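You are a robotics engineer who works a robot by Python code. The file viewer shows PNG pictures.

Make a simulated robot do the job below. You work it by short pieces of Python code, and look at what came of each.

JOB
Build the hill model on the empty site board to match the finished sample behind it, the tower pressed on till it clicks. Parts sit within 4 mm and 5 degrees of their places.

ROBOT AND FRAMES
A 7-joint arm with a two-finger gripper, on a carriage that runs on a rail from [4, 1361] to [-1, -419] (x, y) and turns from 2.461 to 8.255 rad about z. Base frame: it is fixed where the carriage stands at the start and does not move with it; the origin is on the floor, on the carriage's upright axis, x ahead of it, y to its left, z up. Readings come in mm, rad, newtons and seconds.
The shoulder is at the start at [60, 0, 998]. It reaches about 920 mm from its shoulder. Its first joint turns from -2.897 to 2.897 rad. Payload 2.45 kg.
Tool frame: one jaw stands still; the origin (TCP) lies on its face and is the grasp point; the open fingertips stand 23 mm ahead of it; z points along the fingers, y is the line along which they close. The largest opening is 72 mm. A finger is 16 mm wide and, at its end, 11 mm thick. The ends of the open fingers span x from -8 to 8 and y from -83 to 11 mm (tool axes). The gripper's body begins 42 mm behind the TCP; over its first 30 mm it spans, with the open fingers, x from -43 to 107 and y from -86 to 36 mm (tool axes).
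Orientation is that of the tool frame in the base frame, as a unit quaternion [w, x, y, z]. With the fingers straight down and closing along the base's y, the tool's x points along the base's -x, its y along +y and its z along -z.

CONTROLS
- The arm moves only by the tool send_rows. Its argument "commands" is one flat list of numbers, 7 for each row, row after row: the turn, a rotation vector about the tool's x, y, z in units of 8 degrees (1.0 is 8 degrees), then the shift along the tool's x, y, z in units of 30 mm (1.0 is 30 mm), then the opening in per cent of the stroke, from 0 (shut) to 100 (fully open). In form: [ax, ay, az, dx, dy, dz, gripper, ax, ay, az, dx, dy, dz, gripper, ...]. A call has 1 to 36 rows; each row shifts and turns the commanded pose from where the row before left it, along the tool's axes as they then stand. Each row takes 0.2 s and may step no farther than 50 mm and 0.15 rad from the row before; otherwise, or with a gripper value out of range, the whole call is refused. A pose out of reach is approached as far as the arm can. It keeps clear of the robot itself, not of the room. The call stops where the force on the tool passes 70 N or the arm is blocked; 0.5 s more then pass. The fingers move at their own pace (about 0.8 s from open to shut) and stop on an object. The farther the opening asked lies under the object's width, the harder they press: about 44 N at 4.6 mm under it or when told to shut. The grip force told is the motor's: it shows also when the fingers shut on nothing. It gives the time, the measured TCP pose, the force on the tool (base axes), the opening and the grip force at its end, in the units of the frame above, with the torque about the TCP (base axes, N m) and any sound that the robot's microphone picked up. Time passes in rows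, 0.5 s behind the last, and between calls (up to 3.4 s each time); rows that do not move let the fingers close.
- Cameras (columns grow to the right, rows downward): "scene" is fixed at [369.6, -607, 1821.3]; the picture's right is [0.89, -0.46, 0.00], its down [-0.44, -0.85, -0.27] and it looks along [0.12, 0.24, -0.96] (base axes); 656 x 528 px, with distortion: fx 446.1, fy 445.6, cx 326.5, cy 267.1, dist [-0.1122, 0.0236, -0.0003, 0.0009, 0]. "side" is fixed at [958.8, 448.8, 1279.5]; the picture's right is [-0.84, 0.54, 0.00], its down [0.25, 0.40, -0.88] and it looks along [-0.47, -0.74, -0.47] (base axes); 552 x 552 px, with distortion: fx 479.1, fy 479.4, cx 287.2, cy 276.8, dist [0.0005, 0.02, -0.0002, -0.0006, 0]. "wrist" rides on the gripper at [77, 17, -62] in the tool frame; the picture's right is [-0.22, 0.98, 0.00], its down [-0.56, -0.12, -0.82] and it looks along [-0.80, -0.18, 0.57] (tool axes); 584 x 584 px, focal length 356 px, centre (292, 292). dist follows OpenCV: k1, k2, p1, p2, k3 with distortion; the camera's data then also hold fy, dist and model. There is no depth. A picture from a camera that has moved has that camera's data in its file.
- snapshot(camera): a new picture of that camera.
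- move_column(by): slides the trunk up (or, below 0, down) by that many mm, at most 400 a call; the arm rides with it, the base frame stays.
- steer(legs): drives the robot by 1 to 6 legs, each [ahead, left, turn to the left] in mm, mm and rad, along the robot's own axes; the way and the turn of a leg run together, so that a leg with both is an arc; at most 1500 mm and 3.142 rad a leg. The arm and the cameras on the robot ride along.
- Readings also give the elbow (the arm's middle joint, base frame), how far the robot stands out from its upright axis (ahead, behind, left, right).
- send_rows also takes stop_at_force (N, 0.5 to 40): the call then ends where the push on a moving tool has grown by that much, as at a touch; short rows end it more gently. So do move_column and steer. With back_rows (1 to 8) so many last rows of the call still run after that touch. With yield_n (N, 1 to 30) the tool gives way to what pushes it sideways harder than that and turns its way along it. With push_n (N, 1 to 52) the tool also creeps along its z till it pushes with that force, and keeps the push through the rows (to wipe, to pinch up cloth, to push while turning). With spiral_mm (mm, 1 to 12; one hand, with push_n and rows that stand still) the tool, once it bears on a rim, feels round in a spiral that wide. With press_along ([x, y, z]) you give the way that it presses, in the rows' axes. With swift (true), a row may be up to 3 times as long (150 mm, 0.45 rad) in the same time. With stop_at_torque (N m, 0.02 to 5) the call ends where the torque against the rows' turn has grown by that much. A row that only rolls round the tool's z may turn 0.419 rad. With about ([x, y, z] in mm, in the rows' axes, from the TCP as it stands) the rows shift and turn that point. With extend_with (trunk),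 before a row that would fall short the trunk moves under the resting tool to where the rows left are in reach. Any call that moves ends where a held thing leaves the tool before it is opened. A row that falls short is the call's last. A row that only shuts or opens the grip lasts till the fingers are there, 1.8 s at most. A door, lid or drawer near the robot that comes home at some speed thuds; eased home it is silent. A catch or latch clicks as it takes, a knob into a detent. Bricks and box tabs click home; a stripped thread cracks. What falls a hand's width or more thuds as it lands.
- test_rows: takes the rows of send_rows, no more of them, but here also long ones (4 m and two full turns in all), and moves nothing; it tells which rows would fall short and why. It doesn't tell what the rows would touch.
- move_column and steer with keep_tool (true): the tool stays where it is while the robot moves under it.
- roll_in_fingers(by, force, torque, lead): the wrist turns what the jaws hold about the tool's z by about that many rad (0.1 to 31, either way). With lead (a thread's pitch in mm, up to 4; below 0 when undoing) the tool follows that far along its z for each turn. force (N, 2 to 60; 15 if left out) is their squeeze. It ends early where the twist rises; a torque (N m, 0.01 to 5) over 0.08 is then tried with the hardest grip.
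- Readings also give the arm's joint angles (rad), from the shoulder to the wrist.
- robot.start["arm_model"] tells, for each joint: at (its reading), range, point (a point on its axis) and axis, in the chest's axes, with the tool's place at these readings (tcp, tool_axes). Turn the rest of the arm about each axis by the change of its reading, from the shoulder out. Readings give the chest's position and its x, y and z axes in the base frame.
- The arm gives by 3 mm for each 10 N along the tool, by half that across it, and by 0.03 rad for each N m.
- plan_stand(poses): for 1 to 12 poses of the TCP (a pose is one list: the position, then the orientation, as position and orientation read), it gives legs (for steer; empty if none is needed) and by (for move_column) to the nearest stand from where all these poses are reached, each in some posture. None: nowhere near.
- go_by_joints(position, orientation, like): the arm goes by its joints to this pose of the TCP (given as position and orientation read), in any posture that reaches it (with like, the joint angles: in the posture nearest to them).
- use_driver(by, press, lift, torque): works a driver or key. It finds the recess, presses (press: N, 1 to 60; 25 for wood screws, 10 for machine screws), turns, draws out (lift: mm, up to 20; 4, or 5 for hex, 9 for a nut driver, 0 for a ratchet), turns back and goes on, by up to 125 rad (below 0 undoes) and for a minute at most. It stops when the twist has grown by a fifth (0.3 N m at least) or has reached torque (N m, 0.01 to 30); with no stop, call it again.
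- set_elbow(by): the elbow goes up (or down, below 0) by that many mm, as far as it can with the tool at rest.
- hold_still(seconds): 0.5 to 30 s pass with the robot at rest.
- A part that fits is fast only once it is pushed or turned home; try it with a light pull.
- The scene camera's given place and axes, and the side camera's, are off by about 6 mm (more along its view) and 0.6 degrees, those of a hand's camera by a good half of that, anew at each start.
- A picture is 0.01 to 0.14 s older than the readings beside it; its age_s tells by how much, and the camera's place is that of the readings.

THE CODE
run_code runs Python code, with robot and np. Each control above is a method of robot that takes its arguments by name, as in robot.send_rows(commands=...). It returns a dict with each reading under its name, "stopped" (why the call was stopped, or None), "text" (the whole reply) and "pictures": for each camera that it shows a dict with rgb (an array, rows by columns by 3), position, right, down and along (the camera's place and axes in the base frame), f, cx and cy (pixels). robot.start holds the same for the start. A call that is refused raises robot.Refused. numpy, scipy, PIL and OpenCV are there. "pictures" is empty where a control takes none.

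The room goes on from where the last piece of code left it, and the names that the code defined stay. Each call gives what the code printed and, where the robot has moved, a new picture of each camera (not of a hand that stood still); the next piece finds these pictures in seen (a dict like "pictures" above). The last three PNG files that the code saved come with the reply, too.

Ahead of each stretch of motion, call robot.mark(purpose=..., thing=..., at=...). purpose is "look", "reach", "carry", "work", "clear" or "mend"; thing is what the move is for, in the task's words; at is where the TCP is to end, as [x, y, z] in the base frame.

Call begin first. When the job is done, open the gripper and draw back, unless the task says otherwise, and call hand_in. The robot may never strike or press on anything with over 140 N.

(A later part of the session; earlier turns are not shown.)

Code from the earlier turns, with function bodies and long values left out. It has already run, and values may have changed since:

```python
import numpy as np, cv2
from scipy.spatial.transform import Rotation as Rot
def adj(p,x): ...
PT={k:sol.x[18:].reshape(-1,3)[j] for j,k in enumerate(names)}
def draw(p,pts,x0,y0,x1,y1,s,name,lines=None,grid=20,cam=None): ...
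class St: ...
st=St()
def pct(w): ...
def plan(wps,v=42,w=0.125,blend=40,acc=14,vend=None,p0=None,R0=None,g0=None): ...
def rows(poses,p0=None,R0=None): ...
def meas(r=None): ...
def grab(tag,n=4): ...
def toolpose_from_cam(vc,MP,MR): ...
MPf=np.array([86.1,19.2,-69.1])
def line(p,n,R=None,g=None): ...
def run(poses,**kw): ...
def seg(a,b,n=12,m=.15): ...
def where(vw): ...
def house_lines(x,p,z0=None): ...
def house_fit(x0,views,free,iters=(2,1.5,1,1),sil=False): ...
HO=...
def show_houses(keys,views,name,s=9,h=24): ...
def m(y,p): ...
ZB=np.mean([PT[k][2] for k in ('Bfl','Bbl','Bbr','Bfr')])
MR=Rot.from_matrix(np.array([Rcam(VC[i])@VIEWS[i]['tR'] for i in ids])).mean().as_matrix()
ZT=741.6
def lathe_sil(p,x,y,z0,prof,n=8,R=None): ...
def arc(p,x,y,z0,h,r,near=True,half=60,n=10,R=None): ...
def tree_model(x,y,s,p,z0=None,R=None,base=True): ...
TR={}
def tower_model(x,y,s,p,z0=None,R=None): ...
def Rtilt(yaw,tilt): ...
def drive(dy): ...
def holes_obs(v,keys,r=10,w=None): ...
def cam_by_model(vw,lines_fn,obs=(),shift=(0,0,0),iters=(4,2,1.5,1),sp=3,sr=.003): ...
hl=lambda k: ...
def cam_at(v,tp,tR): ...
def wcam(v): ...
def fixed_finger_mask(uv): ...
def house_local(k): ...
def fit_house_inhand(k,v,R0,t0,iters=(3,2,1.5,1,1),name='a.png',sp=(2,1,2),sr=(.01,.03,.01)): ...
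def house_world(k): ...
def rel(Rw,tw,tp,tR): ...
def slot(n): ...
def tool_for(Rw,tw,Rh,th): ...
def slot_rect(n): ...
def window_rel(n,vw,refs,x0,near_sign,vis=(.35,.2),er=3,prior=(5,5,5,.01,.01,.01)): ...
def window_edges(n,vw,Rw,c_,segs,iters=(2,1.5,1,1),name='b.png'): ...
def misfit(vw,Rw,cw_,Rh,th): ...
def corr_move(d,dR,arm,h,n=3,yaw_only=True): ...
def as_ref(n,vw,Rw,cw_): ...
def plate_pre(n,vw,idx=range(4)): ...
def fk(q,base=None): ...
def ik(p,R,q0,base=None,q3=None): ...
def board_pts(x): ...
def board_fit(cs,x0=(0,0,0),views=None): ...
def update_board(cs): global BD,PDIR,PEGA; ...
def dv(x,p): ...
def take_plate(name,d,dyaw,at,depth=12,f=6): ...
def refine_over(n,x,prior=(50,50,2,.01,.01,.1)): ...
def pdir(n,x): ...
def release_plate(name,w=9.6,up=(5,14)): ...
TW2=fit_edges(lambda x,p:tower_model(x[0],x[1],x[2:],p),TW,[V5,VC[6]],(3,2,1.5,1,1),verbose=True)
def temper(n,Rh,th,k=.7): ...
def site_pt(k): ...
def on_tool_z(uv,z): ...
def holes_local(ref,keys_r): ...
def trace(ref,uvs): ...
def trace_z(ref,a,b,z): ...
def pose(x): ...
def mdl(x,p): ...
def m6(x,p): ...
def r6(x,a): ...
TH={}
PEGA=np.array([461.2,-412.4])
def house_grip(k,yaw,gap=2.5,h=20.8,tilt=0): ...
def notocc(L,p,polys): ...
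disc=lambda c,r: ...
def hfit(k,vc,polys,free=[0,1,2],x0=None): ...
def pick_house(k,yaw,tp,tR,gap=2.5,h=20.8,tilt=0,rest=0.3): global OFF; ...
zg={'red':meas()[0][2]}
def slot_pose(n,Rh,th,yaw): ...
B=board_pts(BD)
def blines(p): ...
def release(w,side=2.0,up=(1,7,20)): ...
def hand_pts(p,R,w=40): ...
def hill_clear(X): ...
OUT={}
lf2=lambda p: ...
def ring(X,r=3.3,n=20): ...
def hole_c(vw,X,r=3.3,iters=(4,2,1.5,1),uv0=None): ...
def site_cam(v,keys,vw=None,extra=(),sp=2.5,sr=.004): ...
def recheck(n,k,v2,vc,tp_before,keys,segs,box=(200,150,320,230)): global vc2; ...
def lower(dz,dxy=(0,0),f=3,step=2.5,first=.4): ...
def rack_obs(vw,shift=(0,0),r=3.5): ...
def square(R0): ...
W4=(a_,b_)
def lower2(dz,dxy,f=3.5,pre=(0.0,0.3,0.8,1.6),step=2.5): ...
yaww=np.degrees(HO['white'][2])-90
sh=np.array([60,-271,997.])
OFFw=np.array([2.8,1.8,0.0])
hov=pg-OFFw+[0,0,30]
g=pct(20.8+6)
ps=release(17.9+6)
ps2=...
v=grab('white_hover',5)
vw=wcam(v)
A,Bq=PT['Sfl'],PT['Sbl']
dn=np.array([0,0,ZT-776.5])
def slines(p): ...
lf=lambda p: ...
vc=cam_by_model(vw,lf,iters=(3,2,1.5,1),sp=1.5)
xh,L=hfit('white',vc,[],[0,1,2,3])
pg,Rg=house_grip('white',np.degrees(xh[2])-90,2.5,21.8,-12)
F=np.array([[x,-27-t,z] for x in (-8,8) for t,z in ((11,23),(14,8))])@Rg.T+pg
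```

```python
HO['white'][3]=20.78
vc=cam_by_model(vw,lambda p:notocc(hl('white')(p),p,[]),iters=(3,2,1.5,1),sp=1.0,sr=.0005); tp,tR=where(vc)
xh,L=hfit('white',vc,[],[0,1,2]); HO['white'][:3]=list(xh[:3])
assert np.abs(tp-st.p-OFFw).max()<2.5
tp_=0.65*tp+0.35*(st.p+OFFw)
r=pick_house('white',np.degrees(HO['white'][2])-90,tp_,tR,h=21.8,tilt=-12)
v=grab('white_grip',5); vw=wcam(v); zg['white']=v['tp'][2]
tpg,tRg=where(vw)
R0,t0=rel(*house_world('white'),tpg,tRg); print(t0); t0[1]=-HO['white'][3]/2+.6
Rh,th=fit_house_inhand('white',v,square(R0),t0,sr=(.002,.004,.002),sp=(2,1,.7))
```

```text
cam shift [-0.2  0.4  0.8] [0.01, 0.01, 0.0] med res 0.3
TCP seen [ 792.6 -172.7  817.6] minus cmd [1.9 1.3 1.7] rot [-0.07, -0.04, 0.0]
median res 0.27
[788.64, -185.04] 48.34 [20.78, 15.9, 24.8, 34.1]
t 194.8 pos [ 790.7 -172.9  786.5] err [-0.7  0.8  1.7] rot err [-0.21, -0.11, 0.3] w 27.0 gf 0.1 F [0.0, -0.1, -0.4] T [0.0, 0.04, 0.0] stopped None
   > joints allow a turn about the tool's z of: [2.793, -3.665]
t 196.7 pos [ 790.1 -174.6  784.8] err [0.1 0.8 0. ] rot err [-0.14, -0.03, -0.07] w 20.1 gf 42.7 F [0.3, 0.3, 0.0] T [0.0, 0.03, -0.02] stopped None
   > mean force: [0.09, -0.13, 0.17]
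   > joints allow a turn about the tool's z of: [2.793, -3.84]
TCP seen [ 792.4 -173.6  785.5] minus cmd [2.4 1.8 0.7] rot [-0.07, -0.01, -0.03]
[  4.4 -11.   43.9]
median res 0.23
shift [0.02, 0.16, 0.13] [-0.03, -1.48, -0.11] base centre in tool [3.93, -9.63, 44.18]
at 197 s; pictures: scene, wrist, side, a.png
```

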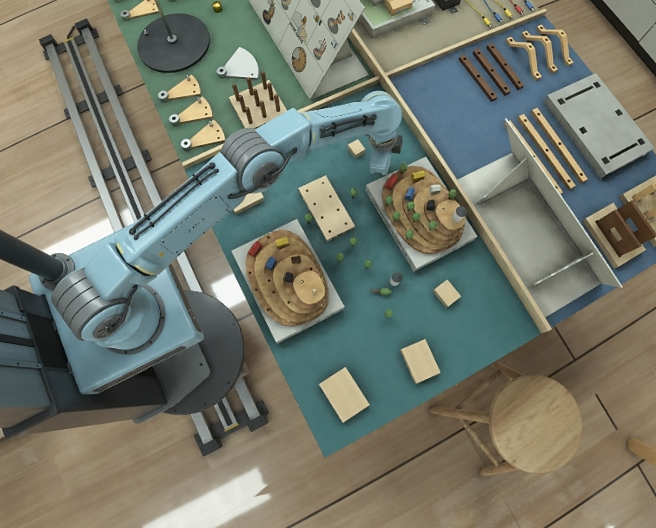

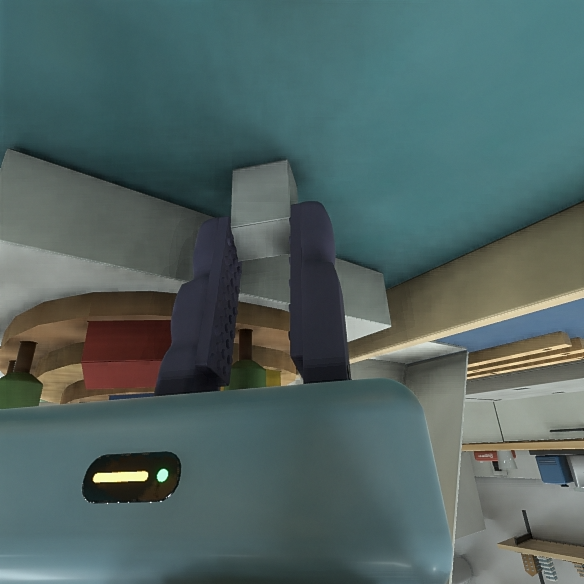

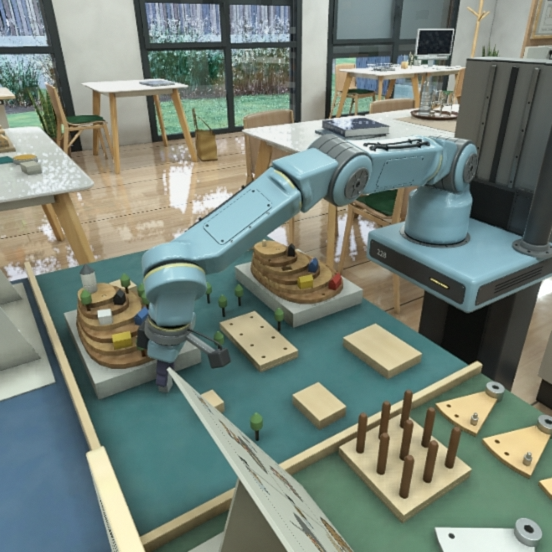

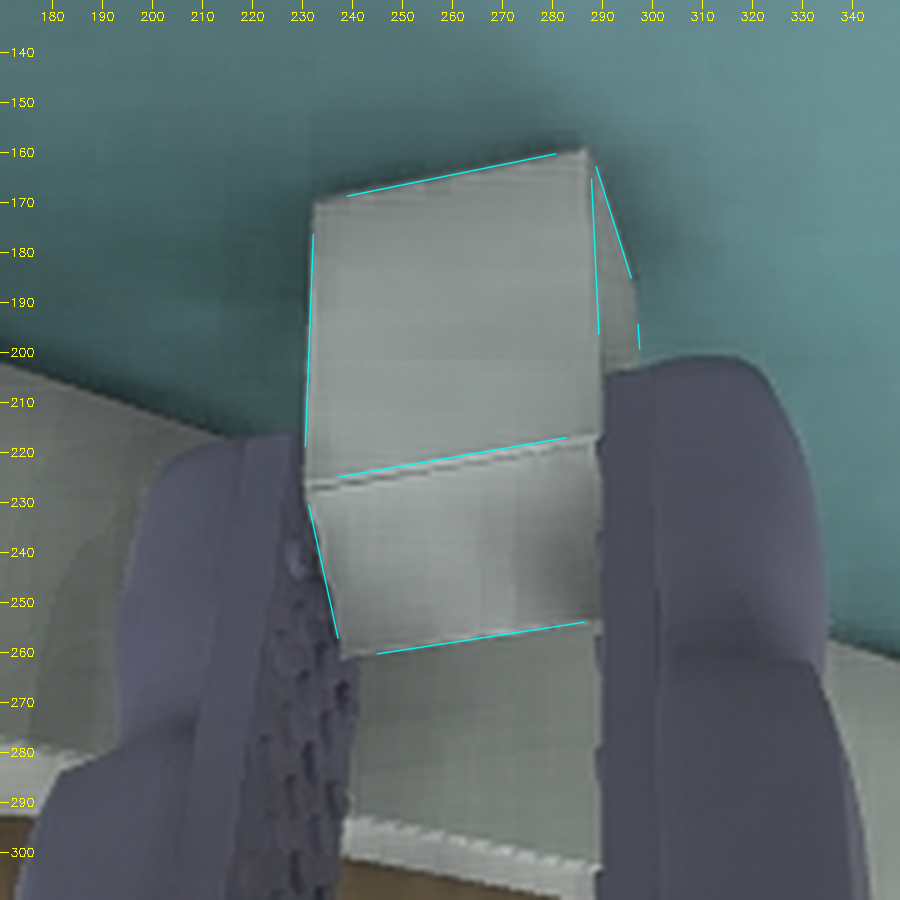

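```python
Rh=square(R0)
Rw=W4[0] if (W4[0][:,0]@(Rtilt(-107.5,-12)@Rh)[:,0])>0 else W4[0]@np.diag([-1,-1,1.]); cw=W4[1]
pt,Rt=tool_for(Rw,cw,Rh,th)
print(pt,np.degrees(Rot.from_matrix(Rt@Rtilt(-107.5,-12).T).as_rotvec()))
OFF=np.array([2.3,0.5,0.5]); hov=pt-OFF+[0,0,14]
robot.mark(purpose='carry',thing='white house',at=[float(a) for a in pt-[0,0,10]])
ps=plan([(st.p+[0,0,25],None,None),(st.p+[-20,6,100],None,None),(np.r_[hov[:2],922],Rt,None),(hov,Rt,None)],blend=35,v=38,acc=10)
print(robot.test_rows(commands=rows(ps))['text'],len(ps),[round(min(999,hill_clear(np.vstack([hand_pts(p+OFF,R,25),house_local('white')@(R@Rh).T+p+OFF+R@th])))) for p,R,g_ in ps])
r=run(ps)
v=grab('white_over',6); vw=wcam(v)
Rh_,th=fit_house_inhand('white',v,Rh,th,sr=(.002,.002,.002),sp=(1,1,.3))
q=dict(vw); q['rgb']=(255*(np.clip(vw['f32'],0,255)/255)**0.7).astype(np.uint8)
S=slot_rect(4); draw(q,[TH[k] for k in TH],60,0,480,380,3,'b.png',[np.vstack([S,S[:1]])],20)
```

```text
[ 470.1 -319.6  860.8] [-0.  0.  0.]
every row is in reach 17 [999, 999, 999, 999, 999, 999, 999, 999, 999, 999, 151, 97, 58, 56, 27, 11, 4]
t 200.6 pos [ 469.2 -321.3  874.3] err [ 1.4 -1.2  0. ] rot err [0.27, 0.02, 0.13] w 20.1 gf 42.1 F [0.0, 0.5, 0.5] T [-0.01, -0.06, -0.01] stopped None
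   > joints allow a turn about the tool's z of: [3.665, -5.411]
median res 0.26
shift [0.19, -0.15, 0.27] [-0.64, 0.21, -0.11] base centre in tool [4.19, -9.56, 44.43]
at 201 s; pictures: scene, wrist, side, a.png, b.png
```

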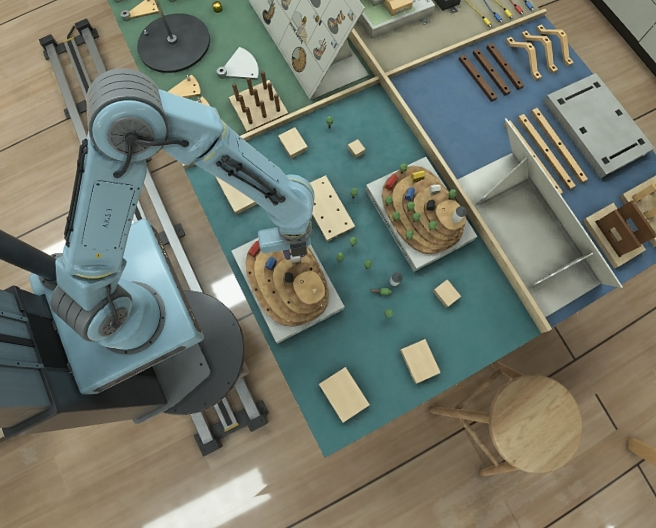

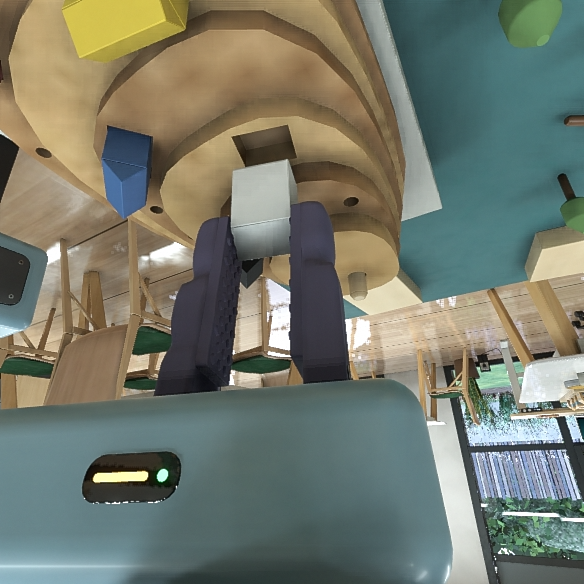

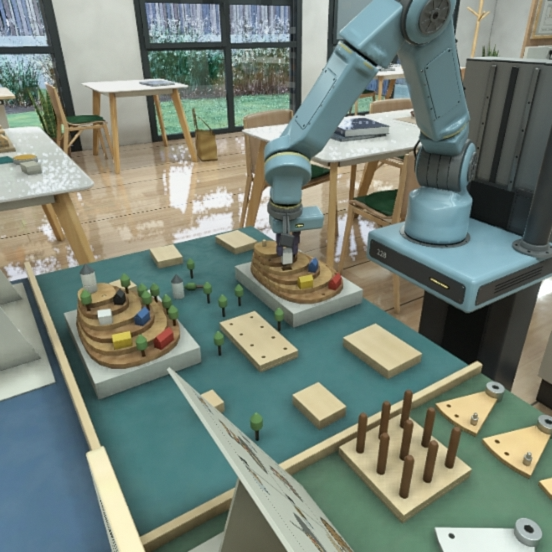

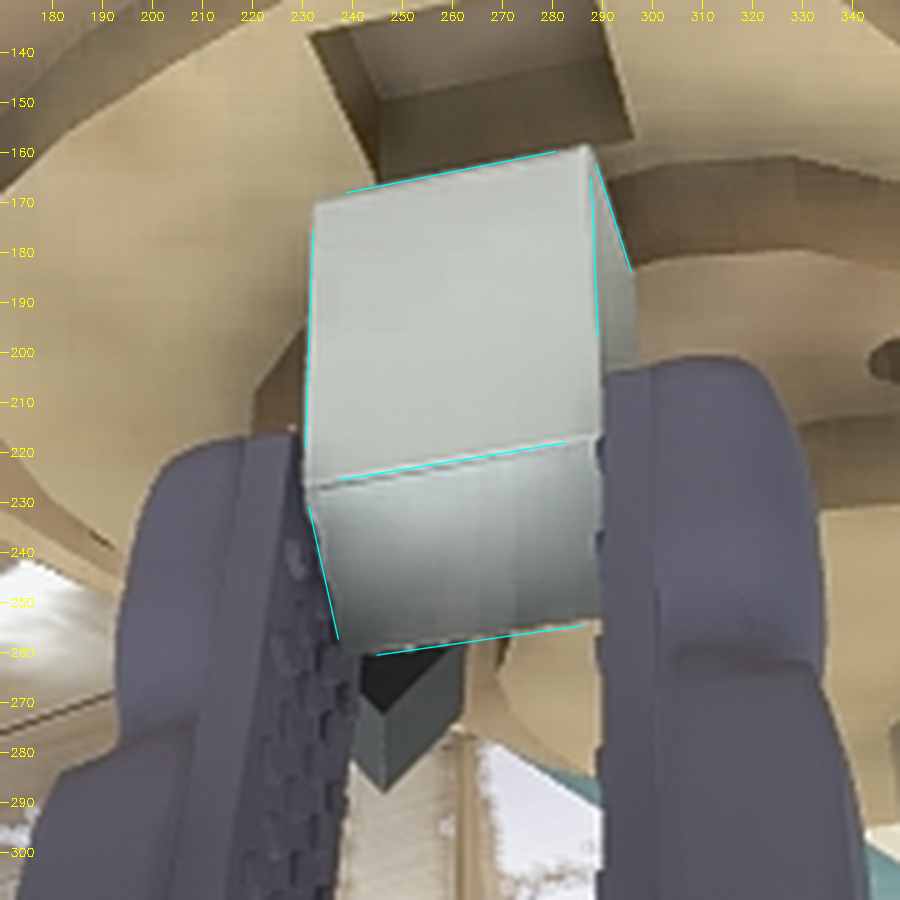

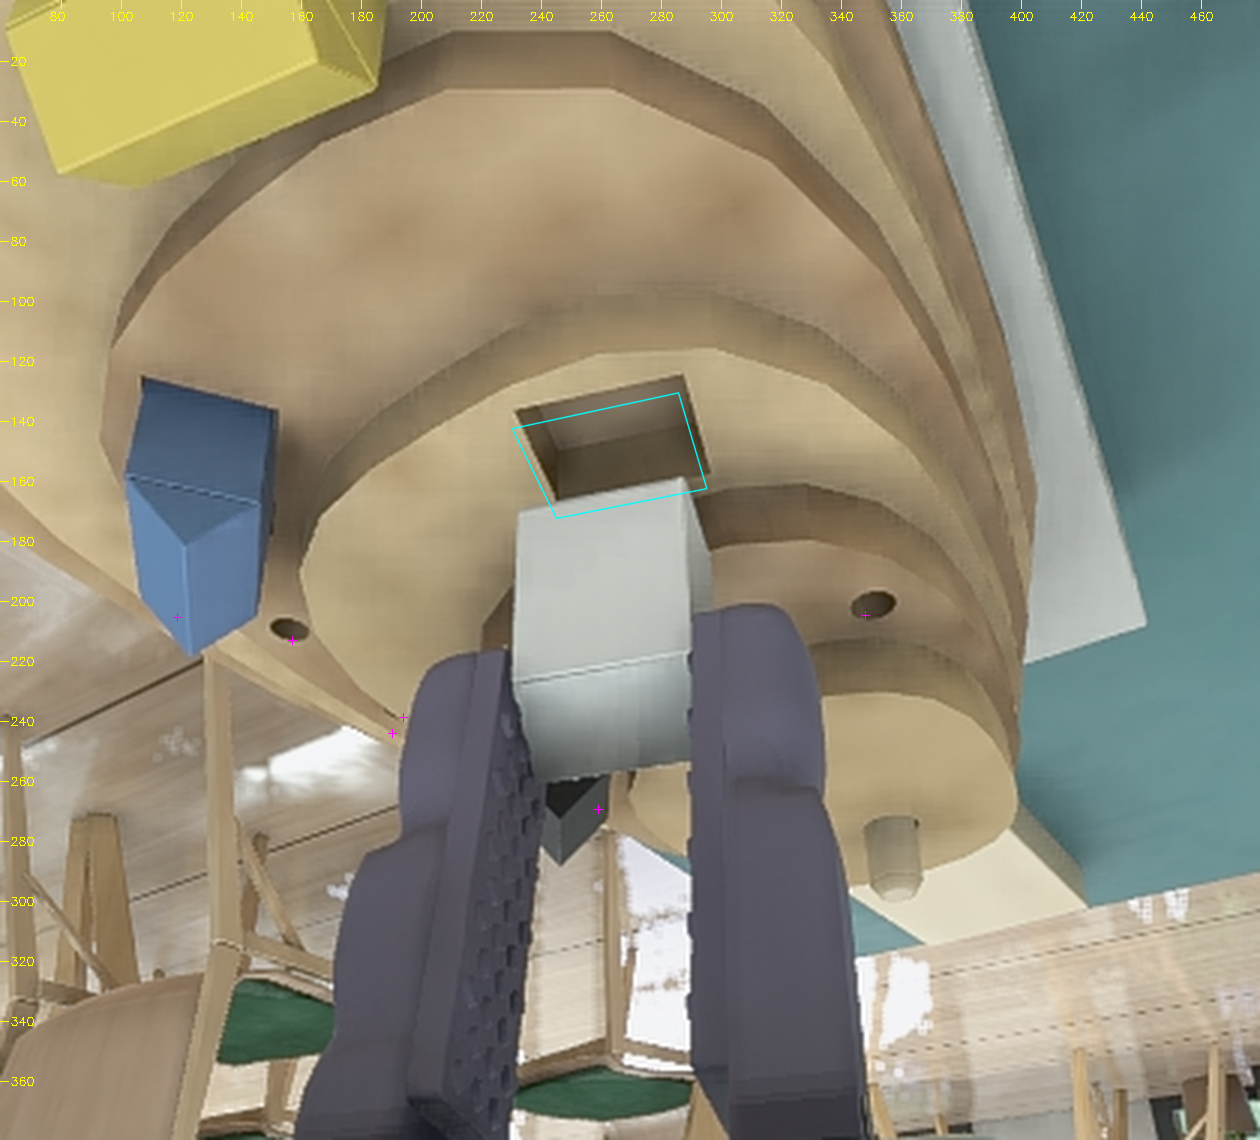

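```python
vw0=adj(vw,np.r_[-0.9,-2.7,0,0,0,0])
keys=['P5t1','P3t1','P1t2']
vc=site_cam(v,keys,vw0,extra=[(B[2],np.array([441.3,207.7]))],sp=2,sr=.003)
tp,tR=where(vc); zb=(tp+tR@th)[2]; print('reading',v['tp'],'base z by reading',v['tp'][2]-(zg['white']-ZT),'by camera',zb)
Rw2,cw2=window_edges(4,vc,*W4,[((-1,1),(1,1)),((1,1),(1,-1)),((-1,1),(-1,-.9))])
Rw2m=Rw2 if (Rw2[:,0]@Rw[:,0])>0 else Rw2@np.diag([-1,-1,1.])
d,dR,arm=misfit(vc,Rw2m,cw2,Rh,th)
```

```text
P5t1 [ 1.  -1.1] 3.28; P3t1 [ 1.2 -0.4] 3.22; P1t2 [ 1.4 -0.8] 3.27; 
reg [-1.1  1.6  0.5] [-0.01, -0.01, 0.23] res [0.3, -0.0, -0.6, -0.1, 0.5, 0.3, -0.1, -0.1]
TCP seen [ 469.2 -321.1  875.2] minus cmd [ 1.5 -1.   0.9] rot [0.13, -0.0, 0.29]
reading [ 469.2 -321.3  874.3] base z by reading 831.1 by camera 830.812687366087
median res 0.06
edge correction [0.1, 0.28] -0.07
slot minus house base [0.89, 1.5, -14.07] in slot axes [0.4, 1.7, -14.07] turn [-0.13, 0.0, -0.36]
at 201 s; pictures: b.png
```

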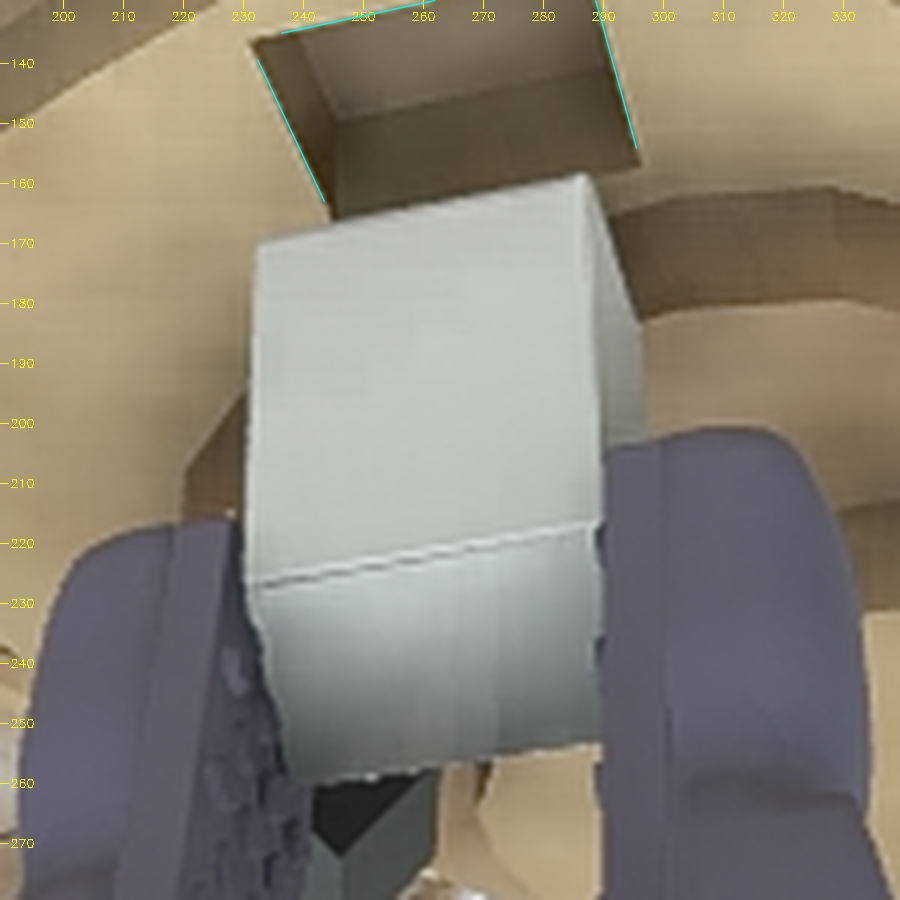

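```python
LOG=[]
def note(tag,tp): LOG.append((tag,st.p.copy(),np.array(st.last['position']),np.array(tp),np.array(st.last['joint angles'])))
note('w_over',tp)
p=st.p+np.r_[d[:2]*.75,d[2]+2.3]
Rn=Rot.from_euler('z',.6*Rot.from_matrix(dR).as_rotvec()[2]).as_matrix()@st.R
tp_before=v['tp'].copy()
r=run(line(p,3,Rn),stop_at_force=3)
v2=grab('white_over2',6)
d=recheck(4,'white',v2,vc,tp_before,keys,None,(200,130,320,210)); note('w_over2',toolpose_from_cam(vc2,MPf,MR)[0])
```

```text
t 201.5 pos [ 467.8 -319.4  862.2] err [-0.6 -0.5 -0.3] rot err [0.35, 0.05, 0.02] w 20.1 gf 42.5 F [-0.7, -0.8, -0.8] T [0.01, -0.02, -0.04] stopped None
   > joints allow a turn about the tool's z of: [3.665, -5.411]
P5t1 [-1.7  0.1] 3.26; P3t1 [-1.9 -0.2] 3.29; P1t2 [-2.3 -0.8] 3.24; 
reg [1.9 0.4 0.3] [-0.01, -0.07, -0.04] res [-0.1, 0.2, 0.5, 0.1, -0.2, -0.6]
TCP seen [ 469.7 -318.7  863.3] minus cmd [1.3 0.2 0.8] rot [0.12, -0.07, 0.47]
base z by reading 819.0000000000001 by camera 818.9146304180935
slot minus house base [0.36, -0.85, -2.17] in slot axes [0.6, -0.7, -2.17] turn [-0.12, 0.07, -0.32]
in tool axes [-0.7  0.6  0. ]
at 202 s; pictures: scene, wrist, side, b.png
```

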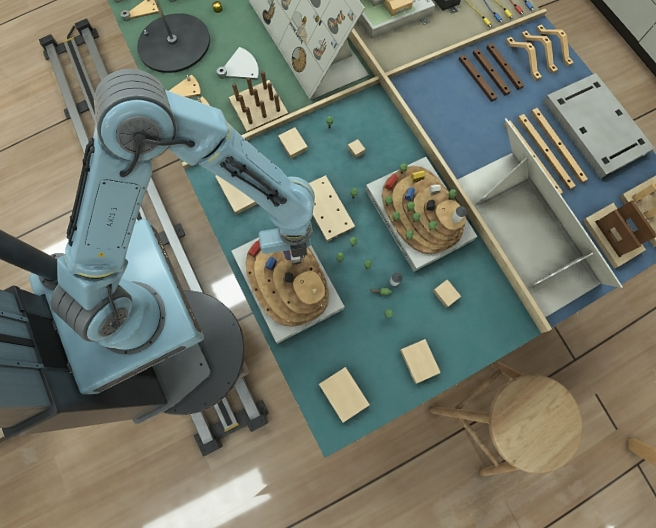

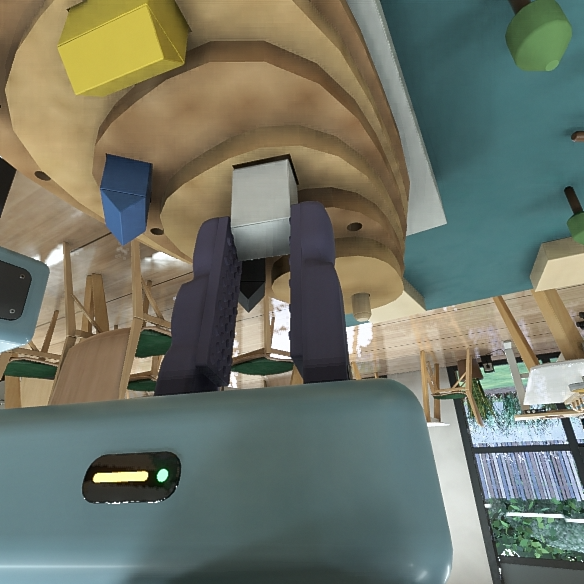

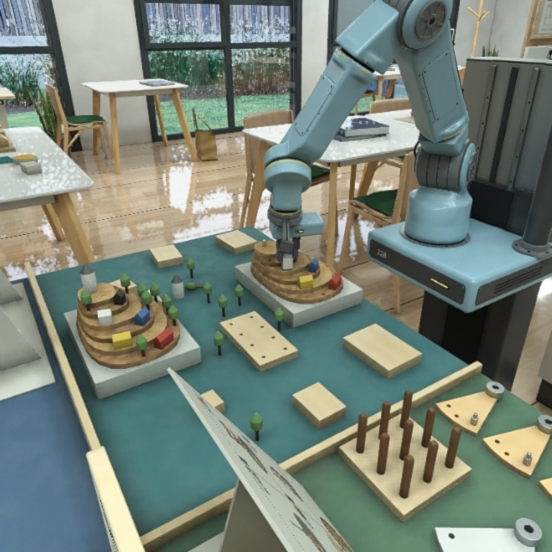

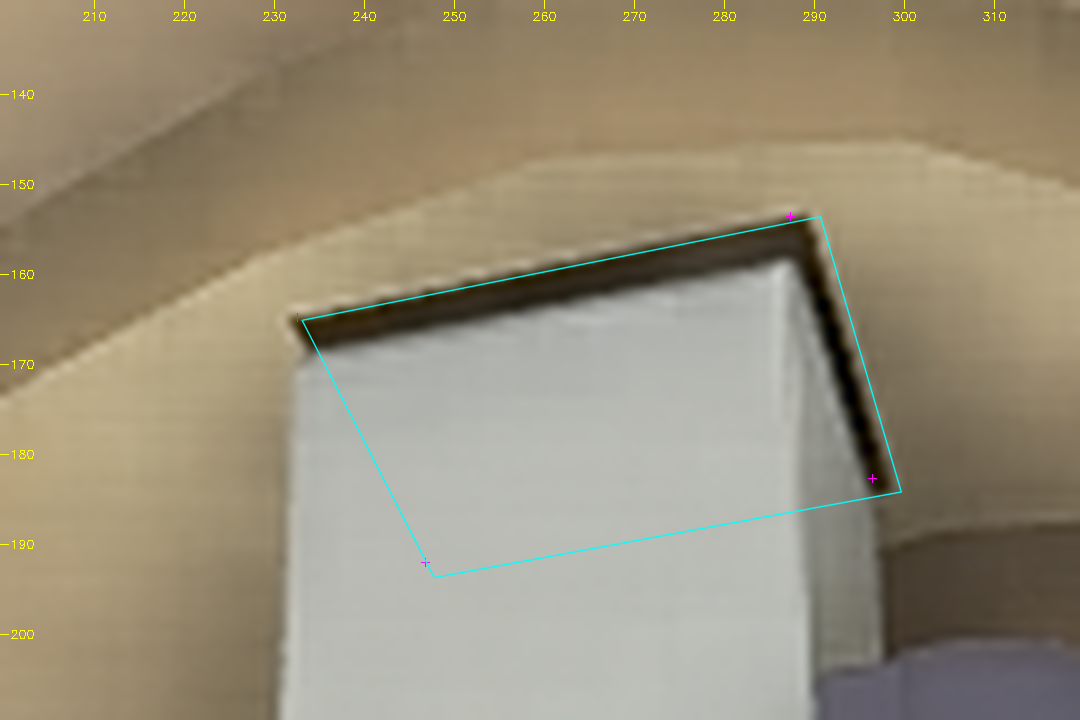

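```python
r=lower2(12.8,(-0.35,0.2),pre=(0.6,1.6,2.6,3.6))
print('base z by reading',meas()[0][2]-(zg['white']-ZT))
v3=grab('white_over3',4)
d=recheck(4,'white',v3,vc,tp_before,keys,None,(200,130,320,210)); note('w_over3',toolpose_from_cam(vc2,MPf,MR)[0])
```

```text
t 203.2 pos [ 469.1 -320.5  860. ] err [ 0.6 -1.2  0. ] rot err [0.35, 0.05, 0.02] w 20.1 gf 42.4 F [0.9, -0.3, 0.0] T [0.0, -0.02, -0.01] stopped stopped in row 6: the force on the tool changed by as much as was asked; the commanded pose now lies on the row's line, as far along as the tool got
   > joints allow a turn about the tool's z of: [3.665, -5.411]
   > stopped in row 6: the force on the tool changed by as much as was asked; the commanded pose now lies on the row's line, as far along as the tool got
base z by reading 816.8000000000001
P5t1 [-0.5 -1.5] 3.31; P3t1 [-1.3 -1.8] 3.24; P1t2 [-1.8 -2. ] 3.23; 
reg [ 0.5  1.2 -0.2] [0.0, -0.1, -0.07] res [-0.1, 0.3, 0.4, 0.0, -0.2, -0.7]
TCP seen [ 469.6 -318.9  860.5] minus cmd [1.1 0.4 0.5] rot [0.13, -0.11, 0.44]
base z by reading 816.8000000000001 by camera 816.1841543107912
slot minus house base [0.4, -0.63, 0.56] in slot axes [0.57, -0.47, 0.56] turn [-0.13, 0.11, -0.3]
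in tool axes [-0.5  0.6  0. ]
at 203 s; pictures: scene, wrist, side, b.png
```

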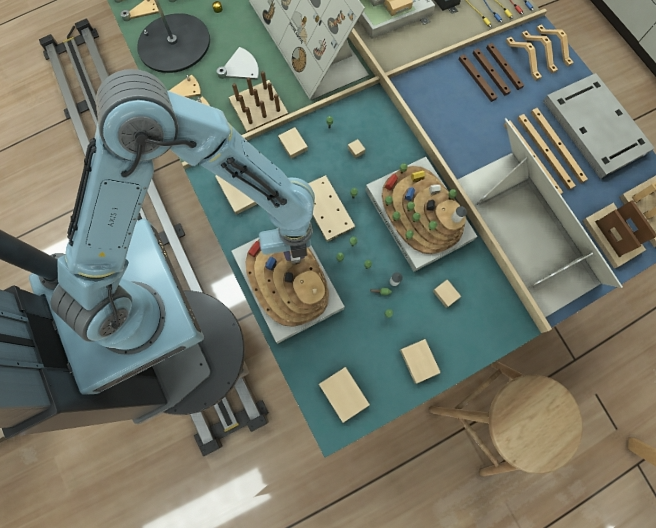

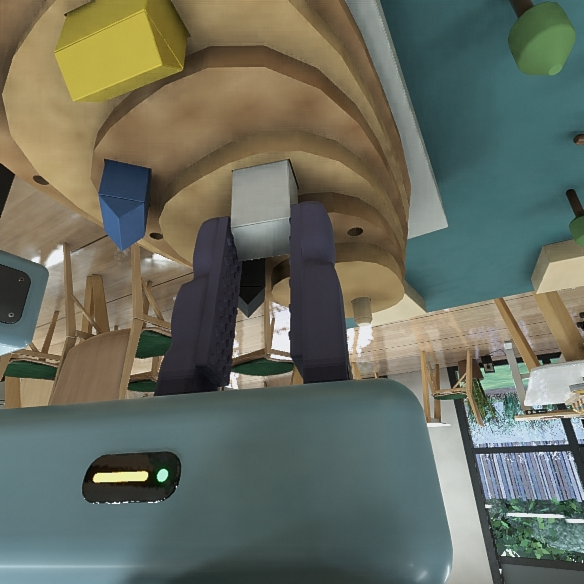

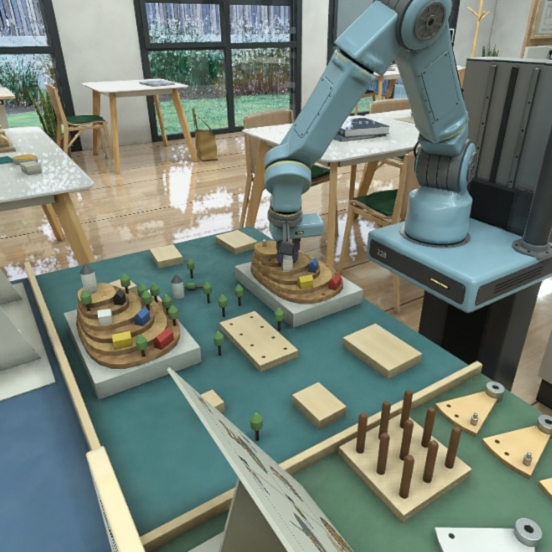

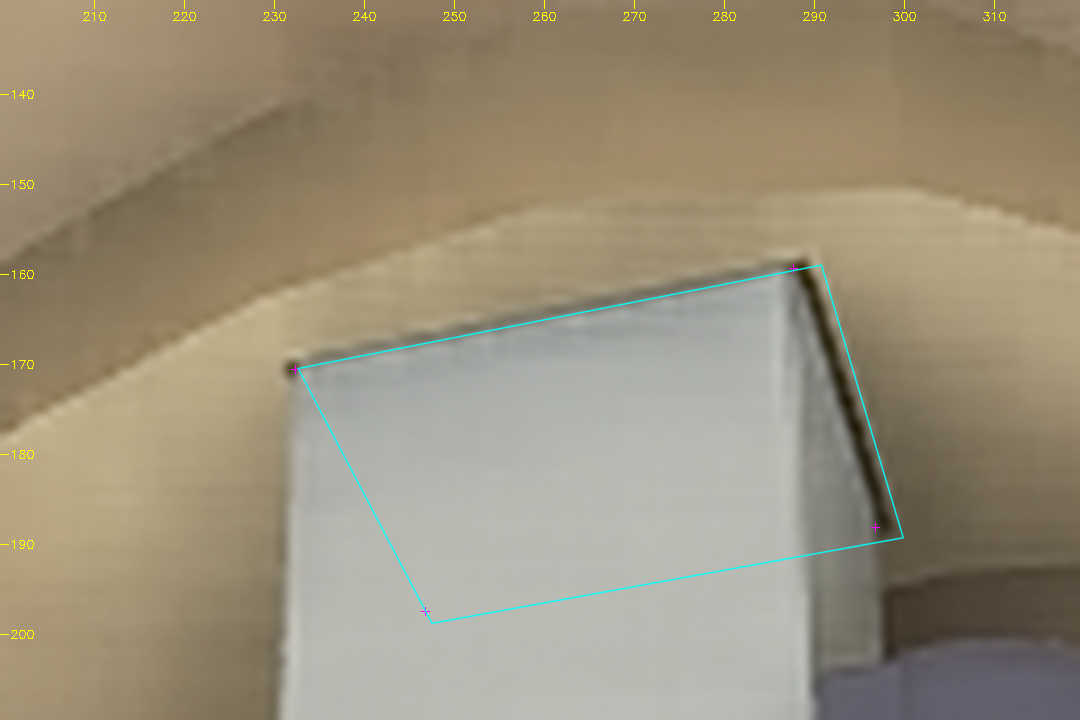

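```python
r=lower2(10.5,(-0.15,0.35),f=4.5,pre=(-0.2,0.2,0.7,1.4))
print('base z by reading',meas()[0][2]-(zg['white']-ZT))
v3=grab('white_over4',4)
d=recheck(4,'white',v3,vc,tp_before,keys,None,(200,130,320,210)); note('w_over4',toolpose_from_cam(vc2,MPf,MR)[0])
```

```text
t 205.6 pos [ 468.6 -321.   852. ] err [-0.2 -1.4  0. ] rot err [0.35, 0.05, 0.02] w 20.1 gf 42.7 F [0.6, -0.4, 0.4] T [-0.05, 0.04, 0.0] stopped stopped in row 8: the force on the tool changed by as much as was asked; the commanded pose now lies on the row's line, as far along as the tool got
   > joints allow a turn about the tool's z of: [3.665, -5.585]
   > stopped in row 8: the force on the tool changed by as much as was asked; the commanded pose now lies on the row's line, as far along as the tool got
base z by reading 808.8000000000001
P5t1 [-0.6  0.7] 0.15; P3t1 [-3.3 -2. ] 3.19; P1t2 [-3.8 -1.8] 3.03; 
reg [0.7 0.7 0.1] [-0.01, -0.5, -0.08] res [-0.1, 2.3, 0.5, -0.2, -0.2, -0.4]
TCP seen [ 469.6 -320.   852.5] minus cmd [ 0.8 -0.4  0.5] rot [0.12, -0.5, 0.43]
base z by reading 808.8000000000001 by camera 808.0880569025709
slot minus house base [0.14, 0.46, 8.65] in slot axes [-0.01, 0.48, 8.65] turn [-0.12, 0.5, -0.29]
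in tool axes [ 0.5 -0.   0. ]
at 206 s; pictures: scene, wrist, side, b.png
```

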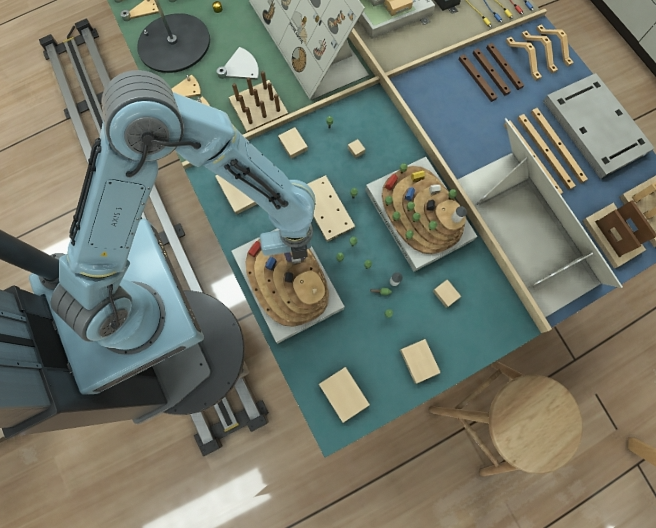

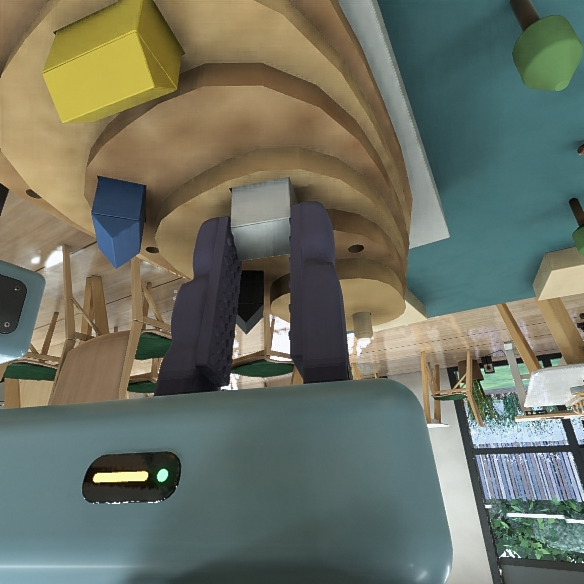

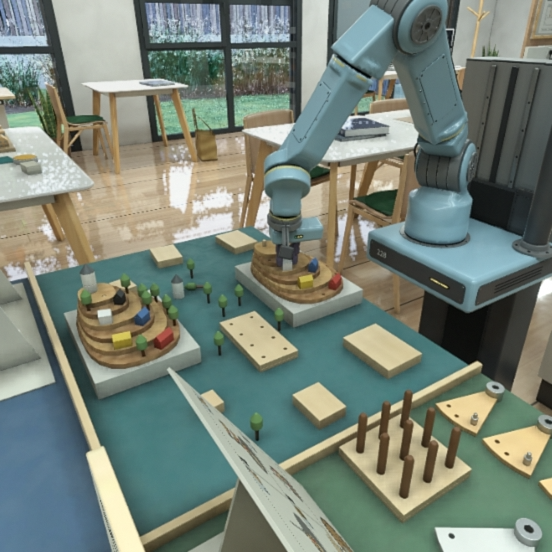

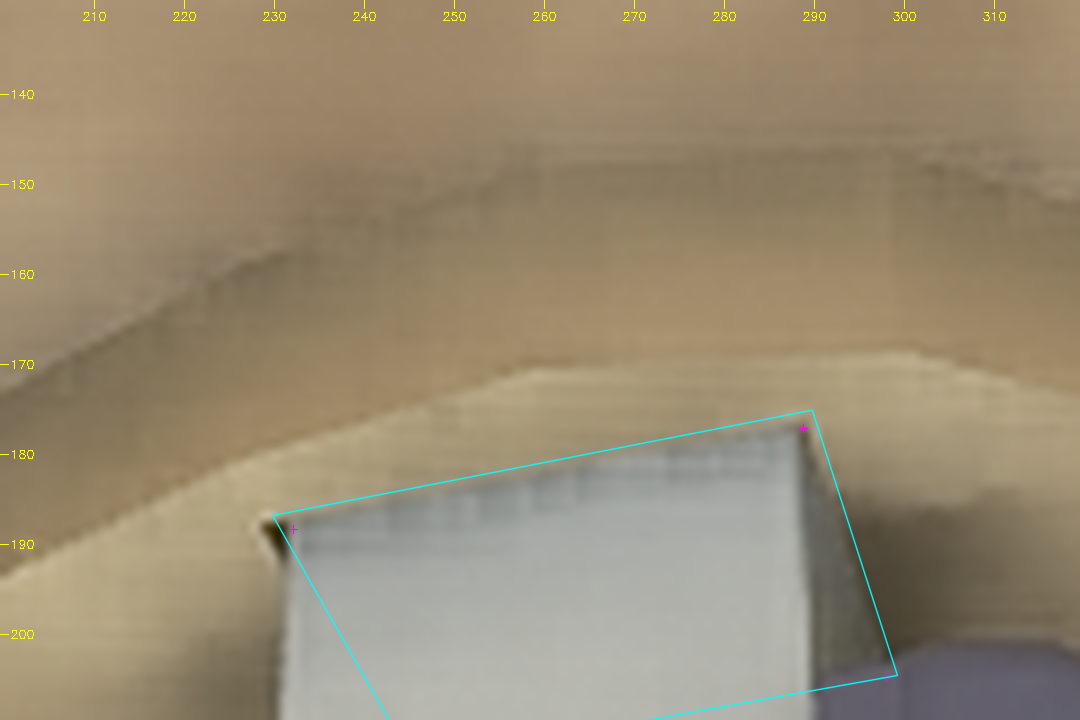

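```python
from scipy.spatial import cKDTree
def cyl_cloud(x,y,z0,prof,dz=2.5,n=20):
    hs=np.arange(prof[0][0],prof[-1][0]+.01,dz); hs=np.r_[hs,prof[-1][0]]; rs=np.interp(hs,[p[0] for p in prof],[p[1] for p in prof]); a=np.linspace(0,2*np.pi,n,endpoint=False)
    return np.vstack([np.c_[x+r*np.cos(a),y+r*np.sin(a),np.full(n,z0+h)] for h,r in zip(hs,rs)])
TPROF=[(0,2.9),(25.9,2.9),(26,8.8),(41.3,8.8),(51.5,1.9)]; WPROF=[(0,12),(39.5,12),(39.6,12.9),(56.3,.5)]
def house_cloud(c,ang,L):
    P=[[a,b,z] for a in np.linspace(-L/2,L/2,10) for b,z in [(s*8,z) for s in(-1,1) for z in (10,15,20,25)]+[(s*4,29.6) for s in (-1,1)]+[(0,34.3)]]+[[s*L/2,b,z] for s in(-1,1) for b in (-4,0,4) for z in (10,15,20,25)]
    return np.array(P)@Rot.from_euler('z',ang).as_matrix().T+c
def slab(poly,z,step=3,rim=12):
    poly=np.array(poly,np.float32).reshape(-1,1,2); lo,hi=poly.min((0,1)),poly.max((0,1))
    G=np.array([[a,b] for a in np.arange(lo[0],hi[0]+1,step) for b in np.arange(lo[1],hi[1]+1,step)]); m=np.array([cv2.pointPolygonTest(poly,(float(a),float(b)),False)>=0 for a,b in G])
    return np.c_[G[m],np.full(m.sum(),z)]
hill=[slab(OUT[n],ZB+10*n) for n in range(1,7)]+[slab(B[:,:2],ZB,4),cyl_cloud(*PEGA,ZB+60,[(0,5),(14,5)])]
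for n,k in zip(range(1,6),['red','yellow','blue','white','black']):
    Rs,c_=slot(n); hill.append(house_cloud(c_-[0,0,10],np.arctan2(Rs[1,0],Rs[0,0]),HO[k][3]))
HILL=np.vstack(hill)
SAMPLE=np.vstack([HILL,cyl_cloud(*PEGA,ZB+60,WPROF)]+[cyl_cloud(*TH[k][:2],TH[k][2]-10,TPROF) for k in TH])+[378.8,1.2,0]
RACK=slab([[560,-135],[632,-135],[632,-295],[560,-295]],756.8,4)
def boxes(w): return [((-9,9),(0,13),(0,23)),((-11,11),(0,18),(-42,0)),((-9,9),(-w-13,-w),(0,23)),((-11,11),(-w-18,-w),(-42,0)),((-43,107),(-86,36),(-72,-42)),((-60,110),(-86,60),(-220,-72))]
def clearance(p,R,w,cloud,bx=None):
    Q=(cloud-p)@R; out=1e9
    for b in bx or boxes(w):
        lo=np.array([a[0] for a in b]); hi=np.array([a[1] for a in b]); D=np.maximum(lo-Q,Q-hi); s=np.where(D.max(1)<0,D.max(1),np.linalg.norm(np.clip(D,0,None),axis=1)); out=min(out,s.min())
    return out
def tree_grip(base,yaw,gap=0.,h=26.5,tilt=0):
    R=Rtilt(yaw,tilt); return np.array(base)+[0,0,h]+R[:,1]*(8.6+gap)-R[:,2]*23,R
yaws=np.arange(-180,181,15); print('     ',' '.join('%4d'%y for y in yaws))
for k in TH:
    cl=np.vstack([HILL]+[cyl_cloud(*TH[j][:2],TH[j][2]-10,TPROF) for j in TH if j!=k and j!='P4t1'])
    print('%-5s'%k,' '.join('%4d'%clearance(*tree_grip(TH[k]-[0,0,10],y,2.5),23.5,cl) for y in yaws))
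stand=[k for k in TR if k!='t7']
for k in stand:
    cl=np.vstack([HILL,SAMPLE,RACK,cyl_cloud(TW2[0],TW2[1],ZT,WPROF)]+[cyl_cloud(*TR[j],ZT,TPROF) for j in stand if j!=k]+[cyl_cloud(*TH[j][:2],TH[j][2]-10,TPROF) for j in TH if j not in('P4t1','P5t1')])
    print('%-5s'%k,' '.join('%4d'%clearance(*tree_grip(np.r_[TR[k],ZT],y,3.5),25,cl) for y in yaws))
```

```text
-180 -165 -150 -135 -120 -105  -90  -75  -60  -45  -30  -15    0   15   30   45   60   75   90  105  120  135  150  165  180
P1t1    -1   -1   -1    0    4    2    1    1    1    1    4    3   -1   -2   -2    0    3    3    1    2    2    1    4    3   -1
P1t2     6    6    6    6    6    6    6    6    6    6    7    8    6    6    6    6    6    6    6    6    6    6    8    9    6
P1t3     8    6    5    4    0   -2   -1   -2   -1    5    6    6    8    6    4    4    0   -3   -3   -3   -1    2    6    6    8
P1t4     6    6    6    4    1    0    0    0    0    1    0    3    6    6    6    3    1   -1    0   -1    0    1    0    3    6
P3t1    -3   -3    0    4    4    3    4    3    1    1   -2   -4   -4   -4   -1    4    5    4    5    4    1    0   -2   -3   -3
P3t2    -4   -4   -1    4    2    1    3    1    2    1   -2   -3   -3   -3    0    2    1    0    1    0    2    1   -2   -4   -4
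P4t1     6    6    5    2    0    0    1    0    0    2    5    6    6    6    5    1    0    0    0   -1    0    1    4    6    6
P5t1     6    6    6    7   10    7    6    6    6    6    6    6    6    6    6    8   10    7    6    6    6    6    6    6    6
L      121  120  125  134  137  131  117  107  104  110  112  107   96   83   83   89   91   87   88  102  112  117  114  127  121
t2      20   16   21   17   15   15   16   15   15   20   23   25   11    9   14   14    9    5    5    5    5    5    5    7   20
t3      16   12   11    7    4    3    4    3    4    6    5    5    5   -3    0    5    4    1    5    4    4    6   10   12   16
t4       8    5   10    9   19   17   14   15   15   13    8    6   15   15   14   14   20   18   14   15    5    6    5    5    8
t5      30   29   16   10    6    1    4    3   -7   -7   -7   -7  -12   -3   -3   -3   -3   12   14   15   15   13   14   19   30
t6       6    7    5   17   16   29   33   34   16    6    2   14   17   10   12   24   28   30   34   35   27   14    5    5    6
t8      35   35   35   35   35   35   36   27   37   46   45   40   41   46   53   56   55   49   41   35   36   37   37   35   35
at 206 s; pictures: none, as the robot has not moved
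```

```python
SEQ=[('L',-100,'P3t2',-100),('t2',-110,'P3t1',-120),('t6',0,'P1t4',0),('t8',0,'P1t3',0),('t4',-5,'P1t2',-15),('t3',-140,'P1t1',-120),('t5',-150,'P5t1',-130)]
TILT=8
left=list(stand); done=[]
def world(left,done,tower=True):
    return np.vstack([HILL,SAMPLE,RACK]+([cyl_cloud(TW2[0],TW2[1],ZT,WPROF)] if tower else [cyl_cloud(*PEGA,ZB+60,WPROF)])+[cyl_cloud(*TR[j],ZT,TPROF) for j in left]+[cyl_cloud(*TH[j][:2],TH[j][2]-10,TPROF) for j in done])
for k,y1,hname,y2 in SEQ:
    left.remove(k); cl=world(left,done)
    a=[round(clearance(*tree_grip(np.r_[TR[k],ZT],y1+dy,3.5,tilt=TILT),25,cl)) for dy in (-20,-10,0,10,20)]
    b=[round(clearance(*tree_grip(TH[hname]-[0,0,10],y2+dy,2.5,tilt=TILT),23.5,cl)) for dy in (-20,-10,0,10,20)]
    p1,R1=tree_grip(np.r_[TR[k],ZT],y1,3.5,tilt=TILT); p2,R2=tree_grip(TH[hname]-[0,0,10],y2,0,tilt=TILT)
    t=robot.test_rows(commands=rows([(st.p+[0,0,60],st.R,40.),(p1+[0,0,110],R1,40.),(p1,R1,40.),(p1+[0,0,110],R1,40.),(p2+[0,0,100],R2,40.),(p2,R2,40.)]))['text']
    print(k,a,hname,b,t); done.append(hname)
left=list(stand); done=[]
```

```text
L [126, 123, 117, 107, 100] P3t2 [3, 2, 2, 3, 2] every row is in reach
t2 [17, 16, 16, 15, 15] P3t1 [1, 4, 5, 5, 5] every row is in reach
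t6 [24, 29, 29, 30, 25] P1t4 [-1, 1, 6, 6, 5] every row is in reach
t8 [43, 39, 34, 34, 39] P1t3 [5, 6, 8, 5, 2] every row is in reach
t4 [16, 16, 16, 15, 15] P1t2 [6, 6, 8, 7, 5] every row is in reach
t3 [13, 12, 8, 4, 3] P1t1 [-2, 0, 3, 3, 1] every row is in reach
t5 [18, 13, 7, 5, 0] P5t1 [5, 6, 8, 10, 8] every row is in reach
at 206 s; pictures: scene, wrist, side
```

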